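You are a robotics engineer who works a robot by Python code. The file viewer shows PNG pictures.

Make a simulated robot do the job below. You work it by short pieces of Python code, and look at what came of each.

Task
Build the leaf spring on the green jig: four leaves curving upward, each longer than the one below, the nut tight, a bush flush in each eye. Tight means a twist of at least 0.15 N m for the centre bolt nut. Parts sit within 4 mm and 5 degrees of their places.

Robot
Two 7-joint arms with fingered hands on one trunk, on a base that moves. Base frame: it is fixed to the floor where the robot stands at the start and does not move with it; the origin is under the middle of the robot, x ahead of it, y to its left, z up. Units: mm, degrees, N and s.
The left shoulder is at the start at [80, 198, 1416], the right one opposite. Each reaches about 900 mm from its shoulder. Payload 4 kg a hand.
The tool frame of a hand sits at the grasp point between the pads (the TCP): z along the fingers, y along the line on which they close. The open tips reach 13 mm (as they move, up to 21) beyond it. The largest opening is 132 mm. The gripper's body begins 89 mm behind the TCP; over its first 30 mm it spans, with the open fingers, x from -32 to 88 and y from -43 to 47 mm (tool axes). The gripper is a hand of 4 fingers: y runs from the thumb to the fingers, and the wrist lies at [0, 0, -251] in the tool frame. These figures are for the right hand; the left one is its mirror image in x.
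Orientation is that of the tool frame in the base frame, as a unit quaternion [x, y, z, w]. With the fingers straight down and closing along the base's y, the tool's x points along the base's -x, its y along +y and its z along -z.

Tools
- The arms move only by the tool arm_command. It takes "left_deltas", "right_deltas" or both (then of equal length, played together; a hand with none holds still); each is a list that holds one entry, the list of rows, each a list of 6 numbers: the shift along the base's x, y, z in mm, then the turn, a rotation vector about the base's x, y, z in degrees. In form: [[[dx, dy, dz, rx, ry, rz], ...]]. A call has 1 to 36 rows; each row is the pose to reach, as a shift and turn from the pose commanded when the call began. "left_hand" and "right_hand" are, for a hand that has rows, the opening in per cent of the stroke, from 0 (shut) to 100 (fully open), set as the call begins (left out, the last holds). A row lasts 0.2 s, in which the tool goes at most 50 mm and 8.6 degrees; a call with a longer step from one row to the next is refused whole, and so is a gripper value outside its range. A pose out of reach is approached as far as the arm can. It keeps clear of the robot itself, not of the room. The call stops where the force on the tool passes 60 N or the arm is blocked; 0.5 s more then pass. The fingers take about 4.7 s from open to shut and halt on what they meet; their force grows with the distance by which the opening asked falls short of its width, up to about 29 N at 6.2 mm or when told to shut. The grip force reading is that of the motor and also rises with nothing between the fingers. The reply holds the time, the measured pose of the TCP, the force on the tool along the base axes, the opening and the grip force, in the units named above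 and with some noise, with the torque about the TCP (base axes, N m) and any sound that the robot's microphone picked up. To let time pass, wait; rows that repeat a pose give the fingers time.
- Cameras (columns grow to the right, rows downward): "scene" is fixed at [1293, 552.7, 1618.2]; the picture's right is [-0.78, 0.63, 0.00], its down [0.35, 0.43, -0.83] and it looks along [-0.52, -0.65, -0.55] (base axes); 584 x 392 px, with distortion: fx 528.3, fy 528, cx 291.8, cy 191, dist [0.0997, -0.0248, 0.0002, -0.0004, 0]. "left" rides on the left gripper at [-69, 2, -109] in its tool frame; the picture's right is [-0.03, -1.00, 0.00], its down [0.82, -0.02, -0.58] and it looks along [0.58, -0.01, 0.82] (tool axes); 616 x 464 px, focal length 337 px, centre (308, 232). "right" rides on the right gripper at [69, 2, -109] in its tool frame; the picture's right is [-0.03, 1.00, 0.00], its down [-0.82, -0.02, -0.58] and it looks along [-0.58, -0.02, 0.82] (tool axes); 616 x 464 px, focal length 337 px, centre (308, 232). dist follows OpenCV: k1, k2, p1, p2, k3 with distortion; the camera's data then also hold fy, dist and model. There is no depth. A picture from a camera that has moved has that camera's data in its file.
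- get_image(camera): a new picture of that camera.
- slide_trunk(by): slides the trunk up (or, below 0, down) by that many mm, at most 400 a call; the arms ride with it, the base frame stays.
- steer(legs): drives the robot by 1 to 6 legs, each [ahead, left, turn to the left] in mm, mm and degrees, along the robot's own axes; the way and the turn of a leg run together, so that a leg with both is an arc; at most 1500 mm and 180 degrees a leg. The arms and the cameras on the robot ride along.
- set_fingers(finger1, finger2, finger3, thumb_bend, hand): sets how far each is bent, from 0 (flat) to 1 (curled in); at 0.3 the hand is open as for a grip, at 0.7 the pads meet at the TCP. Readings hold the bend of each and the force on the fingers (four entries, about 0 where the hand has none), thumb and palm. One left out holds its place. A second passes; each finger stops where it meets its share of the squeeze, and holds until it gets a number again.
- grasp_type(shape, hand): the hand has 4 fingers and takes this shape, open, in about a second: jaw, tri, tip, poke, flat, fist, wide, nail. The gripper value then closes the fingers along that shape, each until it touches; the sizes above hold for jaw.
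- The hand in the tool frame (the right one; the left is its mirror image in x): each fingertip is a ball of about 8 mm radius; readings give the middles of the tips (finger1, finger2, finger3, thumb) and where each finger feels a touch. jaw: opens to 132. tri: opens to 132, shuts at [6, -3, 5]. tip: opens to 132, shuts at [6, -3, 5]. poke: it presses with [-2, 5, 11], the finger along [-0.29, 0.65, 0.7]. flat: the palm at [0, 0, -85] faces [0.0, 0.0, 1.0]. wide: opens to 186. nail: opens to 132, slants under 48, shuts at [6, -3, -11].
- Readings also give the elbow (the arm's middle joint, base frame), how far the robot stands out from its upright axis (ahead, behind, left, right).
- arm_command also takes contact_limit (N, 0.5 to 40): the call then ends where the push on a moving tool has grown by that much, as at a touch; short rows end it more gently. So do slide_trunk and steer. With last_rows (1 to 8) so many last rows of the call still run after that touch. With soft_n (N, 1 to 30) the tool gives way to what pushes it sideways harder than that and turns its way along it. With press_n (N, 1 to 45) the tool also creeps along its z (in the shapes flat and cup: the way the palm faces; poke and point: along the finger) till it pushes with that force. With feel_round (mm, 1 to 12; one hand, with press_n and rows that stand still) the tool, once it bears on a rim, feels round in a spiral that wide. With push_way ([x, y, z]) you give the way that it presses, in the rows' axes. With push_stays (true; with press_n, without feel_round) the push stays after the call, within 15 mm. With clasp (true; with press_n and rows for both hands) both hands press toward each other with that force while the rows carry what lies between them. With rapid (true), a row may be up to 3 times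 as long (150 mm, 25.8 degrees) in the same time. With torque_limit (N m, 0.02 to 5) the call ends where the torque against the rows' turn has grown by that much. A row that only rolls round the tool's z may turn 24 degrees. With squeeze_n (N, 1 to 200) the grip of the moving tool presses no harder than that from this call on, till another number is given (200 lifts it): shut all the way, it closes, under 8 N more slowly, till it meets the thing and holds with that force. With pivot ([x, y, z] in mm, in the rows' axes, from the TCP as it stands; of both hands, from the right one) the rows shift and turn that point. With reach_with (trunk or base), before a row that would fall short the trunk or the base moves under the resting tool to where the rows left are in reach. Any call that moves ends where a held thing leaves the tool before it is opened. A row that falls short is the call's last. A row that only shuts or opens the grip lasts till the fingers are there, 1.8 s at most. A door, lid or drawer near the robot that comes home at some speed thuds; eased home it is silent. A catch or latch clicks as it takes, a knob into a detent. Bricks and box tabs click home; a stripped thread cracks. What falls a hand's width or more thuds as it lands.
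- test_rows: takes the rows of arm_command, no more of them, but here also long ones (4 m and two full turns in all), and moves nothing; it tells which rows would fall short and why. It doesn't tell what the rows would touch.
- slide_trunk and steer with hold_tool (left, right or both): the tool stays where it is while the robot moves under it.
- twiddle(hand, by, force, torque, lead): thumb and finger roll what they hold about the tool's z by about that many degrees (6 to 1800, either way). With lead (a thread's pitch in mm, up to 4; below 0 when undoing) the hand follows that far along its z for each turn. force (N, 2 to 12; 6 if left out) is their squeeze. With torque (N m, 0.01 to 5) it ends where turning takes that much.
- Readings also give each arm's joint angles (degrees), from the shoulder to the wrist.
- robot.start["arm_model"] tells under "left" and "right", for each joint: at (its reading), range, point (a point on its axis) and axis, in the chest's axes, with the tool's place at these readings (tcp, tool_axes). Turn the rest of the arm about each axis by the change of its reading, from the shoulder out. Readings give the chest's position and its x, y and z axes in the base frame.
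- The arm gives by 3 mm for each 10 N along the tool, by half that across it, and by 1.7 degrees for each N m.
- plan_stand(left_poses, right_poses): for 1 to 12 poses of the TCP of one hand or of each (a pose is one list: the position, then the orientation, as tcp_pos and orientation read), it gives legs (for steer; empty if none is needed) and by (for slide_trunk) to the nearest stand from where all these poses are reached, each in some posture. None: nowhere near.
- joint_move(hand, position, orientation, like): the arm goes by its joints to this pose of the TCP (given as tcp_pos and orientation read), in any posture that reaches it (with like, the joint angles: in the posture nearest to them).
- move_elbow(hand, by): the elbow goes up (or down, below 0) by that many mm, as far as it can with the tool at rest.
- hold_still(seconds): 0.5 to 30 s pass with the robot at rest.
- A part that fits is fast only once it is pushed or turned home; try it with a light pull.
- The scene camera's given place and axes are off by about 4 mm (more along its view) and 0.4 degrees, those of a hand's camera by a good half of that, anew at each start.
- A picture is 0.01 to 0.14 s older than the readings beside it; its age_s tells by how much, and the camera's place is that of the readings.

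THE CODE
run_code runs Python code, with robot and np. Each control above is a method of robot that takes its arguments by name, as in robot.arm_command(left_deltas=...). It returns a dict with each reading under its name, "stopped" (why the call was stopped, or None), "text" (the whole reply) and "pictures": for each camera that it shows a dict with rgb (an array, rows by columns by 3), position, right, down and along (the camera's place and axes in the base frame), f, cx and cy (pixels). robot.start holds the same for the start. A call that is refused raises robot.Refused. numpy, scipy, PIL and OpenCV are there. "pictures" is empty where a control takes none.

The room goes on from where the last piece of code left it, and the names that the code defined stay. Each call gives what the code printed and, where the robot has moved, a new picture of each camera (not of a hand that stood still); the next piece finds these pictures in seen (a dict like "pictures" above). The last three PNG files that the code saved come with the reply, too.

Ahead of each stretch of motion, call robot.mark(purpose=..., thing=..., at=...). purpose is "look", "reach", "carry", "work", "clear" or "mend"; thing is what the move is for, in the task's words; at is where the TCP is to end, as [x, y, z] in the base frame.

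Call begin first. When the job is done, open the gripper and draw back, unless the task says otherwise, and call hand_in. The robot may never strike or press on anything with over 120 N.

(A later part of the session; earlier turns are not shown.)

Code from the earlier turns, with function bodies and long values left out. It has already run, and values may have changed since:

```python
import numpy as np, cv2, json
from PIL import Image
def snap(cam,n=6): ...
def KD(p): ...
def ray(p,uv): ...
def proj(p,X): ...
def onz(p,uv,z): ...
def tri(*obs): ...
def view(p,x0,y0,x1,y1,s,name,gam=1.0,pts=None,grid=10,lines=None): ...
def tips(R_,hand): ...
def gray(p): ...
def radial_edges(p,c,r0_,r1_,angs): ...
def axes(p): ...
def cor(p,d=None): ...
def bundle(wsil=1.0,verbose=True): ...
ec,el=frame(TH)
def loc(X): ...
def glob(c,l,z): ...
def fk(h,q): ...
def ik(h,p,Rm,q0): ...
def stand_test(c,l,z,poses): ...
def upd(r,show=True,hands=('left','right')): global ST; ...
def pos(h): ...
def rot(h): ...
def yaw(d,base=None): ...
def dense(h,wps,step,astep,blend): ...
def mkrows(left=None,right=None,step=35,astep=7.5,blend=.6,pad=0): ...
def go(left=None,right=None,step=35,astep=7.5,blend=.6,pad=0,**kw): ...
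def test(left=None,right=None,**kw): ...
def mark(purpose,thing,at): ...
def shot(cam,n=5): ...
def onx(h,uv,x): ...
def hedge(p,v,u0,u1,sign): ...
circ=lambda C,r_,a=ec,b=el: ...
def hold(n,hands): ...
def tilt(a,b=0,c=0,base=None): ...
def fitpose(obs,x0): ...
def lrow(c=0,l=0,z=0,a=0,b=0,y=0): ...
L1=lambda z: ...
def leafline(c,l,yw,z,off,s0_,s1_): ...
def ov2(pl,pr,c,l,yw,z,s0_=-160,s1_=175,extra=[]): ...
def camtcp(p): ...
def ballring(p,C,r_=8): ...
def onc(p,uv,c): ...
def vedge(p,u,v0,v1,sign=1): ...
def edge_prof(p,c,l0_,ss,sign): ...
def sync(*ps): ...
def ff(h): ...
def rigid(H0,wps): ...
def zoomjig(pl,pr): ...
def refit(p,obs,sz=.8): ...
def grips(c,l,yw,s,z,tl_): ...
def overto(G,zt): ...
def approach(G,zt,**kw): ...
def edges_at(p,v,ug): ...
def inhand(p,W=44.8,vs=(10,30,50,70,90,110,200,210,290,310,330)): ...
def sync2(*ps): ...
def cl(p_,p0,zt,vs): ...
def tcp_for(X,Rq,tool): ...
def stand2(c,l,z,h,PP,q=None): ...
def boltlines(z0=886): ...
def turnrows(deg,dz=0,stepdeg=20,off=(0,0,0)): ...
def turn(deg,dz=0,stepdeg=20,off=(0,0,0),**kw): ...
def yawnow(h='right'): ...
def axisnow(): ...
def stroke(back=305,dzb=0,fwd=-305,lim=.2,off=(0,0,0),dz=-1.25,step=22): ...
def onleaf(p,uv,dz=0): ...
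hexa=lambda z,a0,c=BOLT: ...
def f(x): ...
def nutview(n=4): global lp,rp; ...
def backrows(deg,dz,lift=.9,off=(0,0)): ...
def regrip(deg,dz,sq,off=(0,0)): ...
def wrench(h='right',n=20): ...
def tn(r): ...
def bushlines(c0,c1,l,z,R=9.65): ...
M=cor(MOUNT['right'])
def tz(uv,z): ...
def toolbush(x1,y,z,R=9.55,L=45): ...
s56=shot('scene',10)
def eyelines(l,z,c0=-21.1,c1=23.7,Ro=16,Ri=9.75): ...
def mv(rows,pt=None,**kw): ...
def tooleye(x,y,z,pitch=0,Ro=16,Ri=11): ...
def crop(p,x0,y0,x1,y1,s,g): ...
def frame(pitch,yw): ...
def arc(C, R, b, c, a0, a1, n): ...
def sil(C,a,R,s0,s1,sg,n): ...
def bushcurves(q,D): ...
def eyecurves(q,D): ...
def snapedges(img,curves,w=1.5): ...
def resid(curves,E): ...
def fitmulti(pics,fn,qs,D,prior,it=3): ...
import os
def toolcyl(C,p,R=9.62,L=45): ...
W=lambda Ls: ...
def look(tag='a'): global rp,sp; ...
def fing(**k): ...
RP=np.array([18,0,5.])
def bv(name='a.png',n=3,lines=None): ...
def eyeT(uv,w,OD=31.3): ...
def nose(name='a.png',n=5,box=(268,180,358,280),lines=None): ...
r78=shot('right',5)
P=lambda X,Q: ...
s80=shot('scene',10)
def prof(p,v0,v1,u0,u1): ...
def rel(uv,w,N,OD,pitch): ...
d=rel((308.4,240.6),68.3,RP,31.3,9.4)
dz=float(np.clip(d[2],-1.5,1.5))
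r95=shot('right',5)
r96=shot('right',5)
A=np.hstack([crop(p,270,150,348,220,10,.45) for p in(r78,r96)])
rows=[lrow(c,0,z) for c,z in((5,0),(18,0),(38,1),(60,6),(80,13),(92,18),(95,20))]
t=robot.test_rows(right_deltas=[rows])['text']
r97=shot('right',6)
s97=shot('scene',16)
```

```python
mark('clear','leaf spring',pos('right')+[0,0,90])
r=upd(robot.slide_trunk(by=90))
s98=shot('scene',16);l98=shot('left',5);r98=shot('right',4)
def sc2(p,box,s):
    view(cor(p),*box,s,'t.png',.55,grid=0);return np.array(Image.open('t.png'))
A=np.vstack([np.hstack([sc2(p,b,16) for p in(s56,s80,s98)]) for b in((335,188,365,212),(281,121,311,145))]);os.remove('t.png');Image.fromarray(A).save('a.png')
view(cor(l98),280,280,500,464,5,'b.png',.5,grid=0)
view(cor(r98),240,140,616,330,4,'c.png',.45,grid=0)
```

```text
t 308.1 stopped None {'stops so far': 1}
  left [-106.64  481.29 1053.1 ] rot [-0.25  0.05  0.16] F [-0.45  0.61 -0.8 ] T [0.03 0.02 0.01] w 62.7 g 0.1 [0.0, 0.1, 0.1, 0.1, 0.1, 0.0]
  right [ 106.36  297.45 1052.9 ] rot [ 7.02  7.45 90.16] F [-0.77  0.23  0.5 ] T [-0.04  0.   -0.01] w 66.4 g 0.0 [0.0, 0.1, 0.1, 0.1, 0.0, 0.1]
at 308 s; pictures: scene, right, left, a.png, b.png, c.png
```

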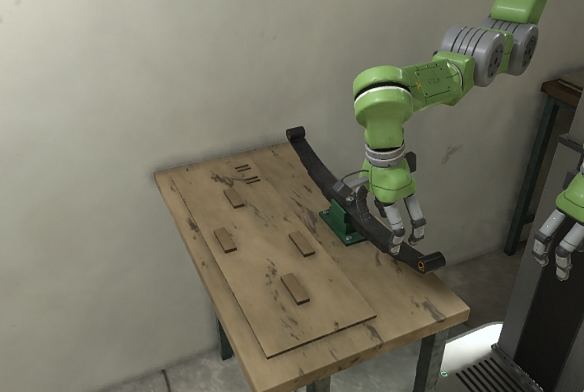

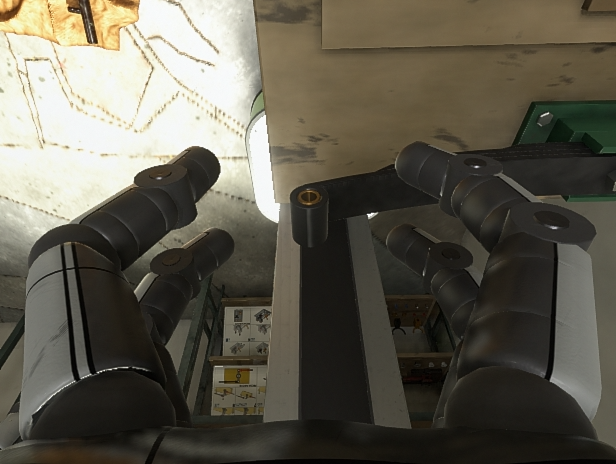

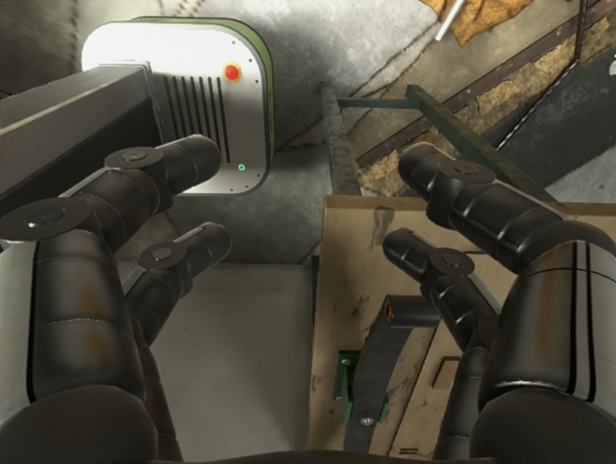

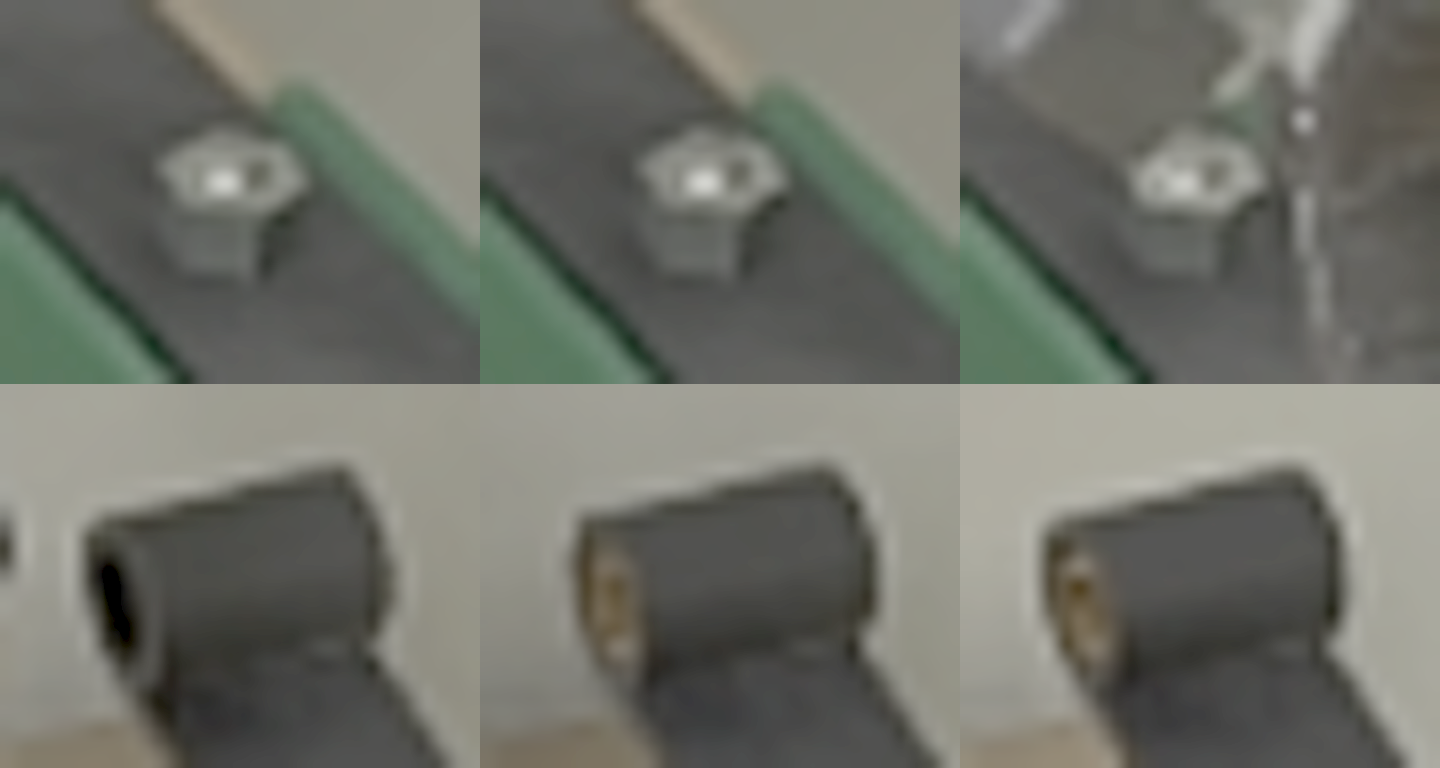

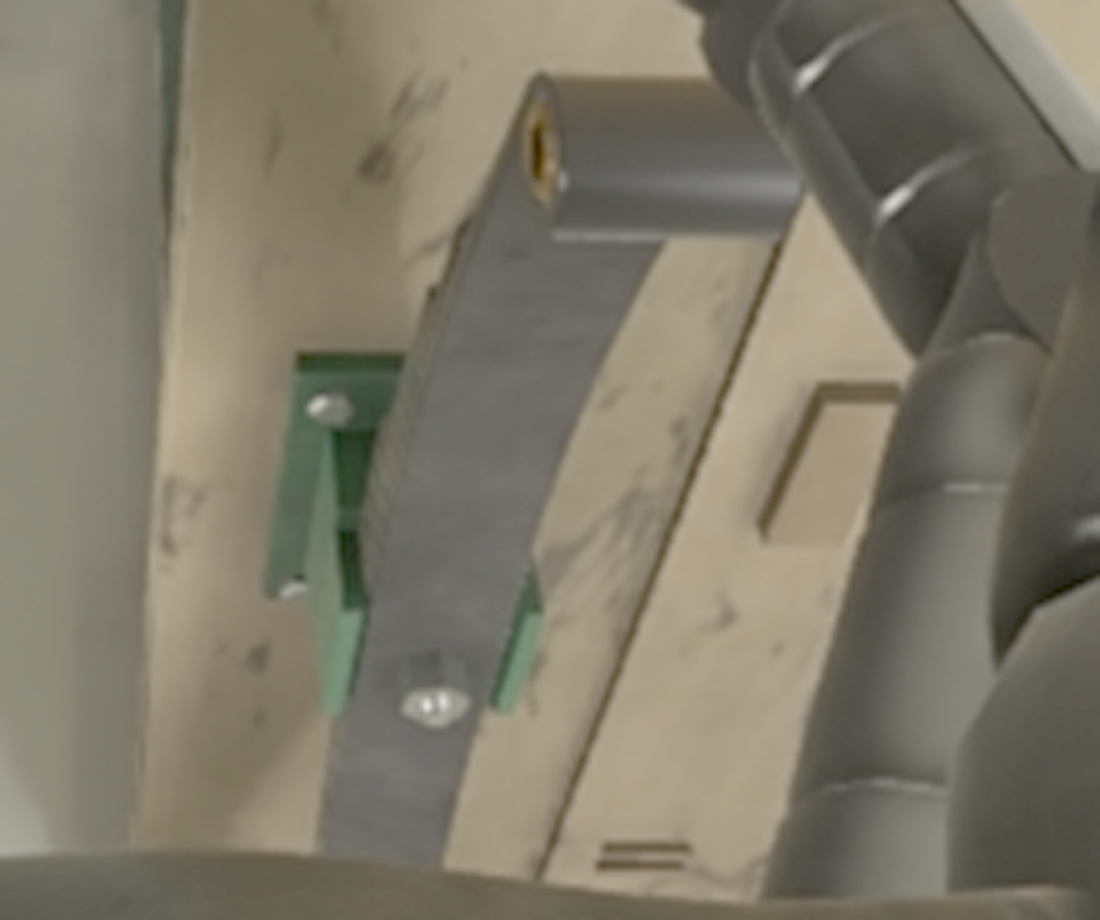

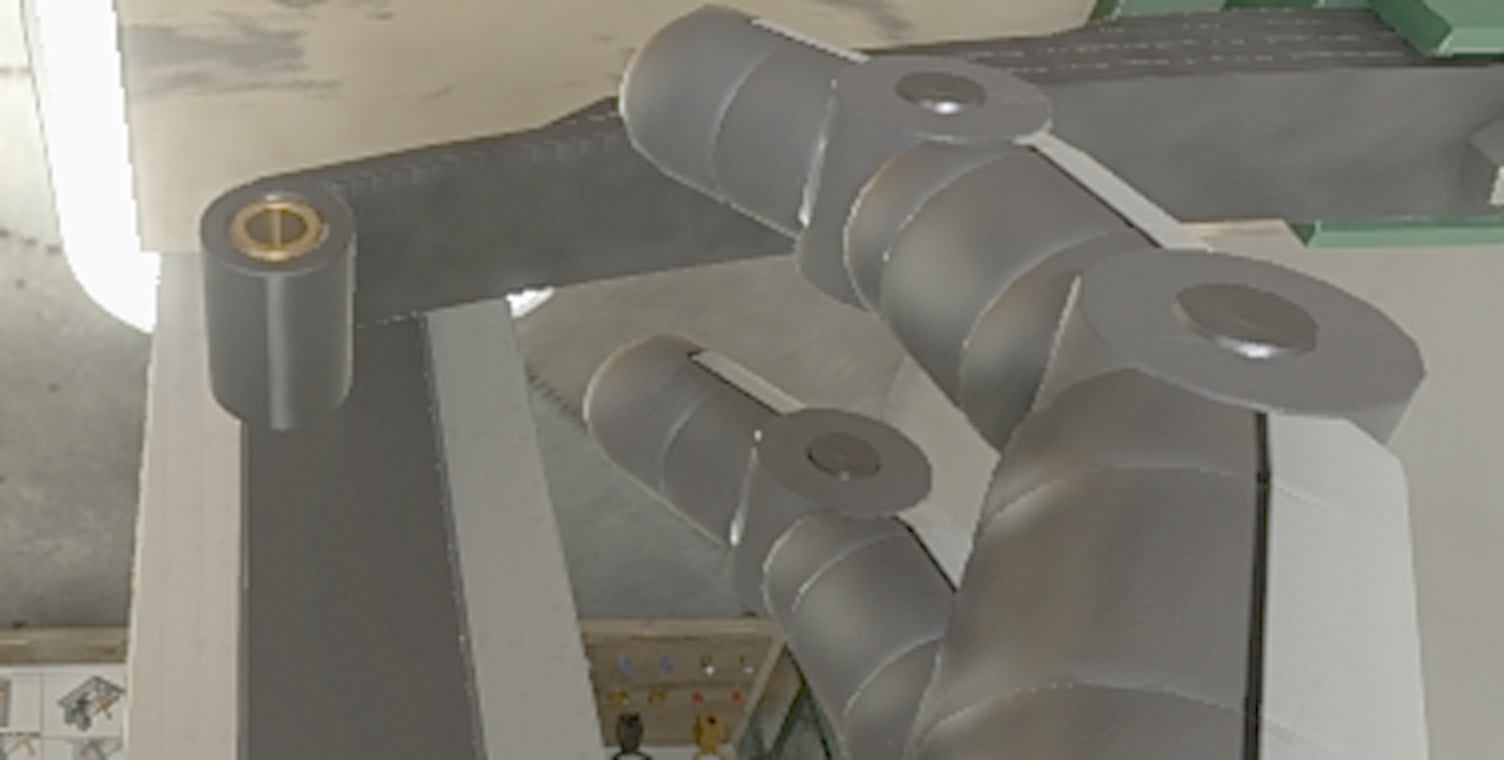

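Request:
hand_in()

```text
Handed in.
```

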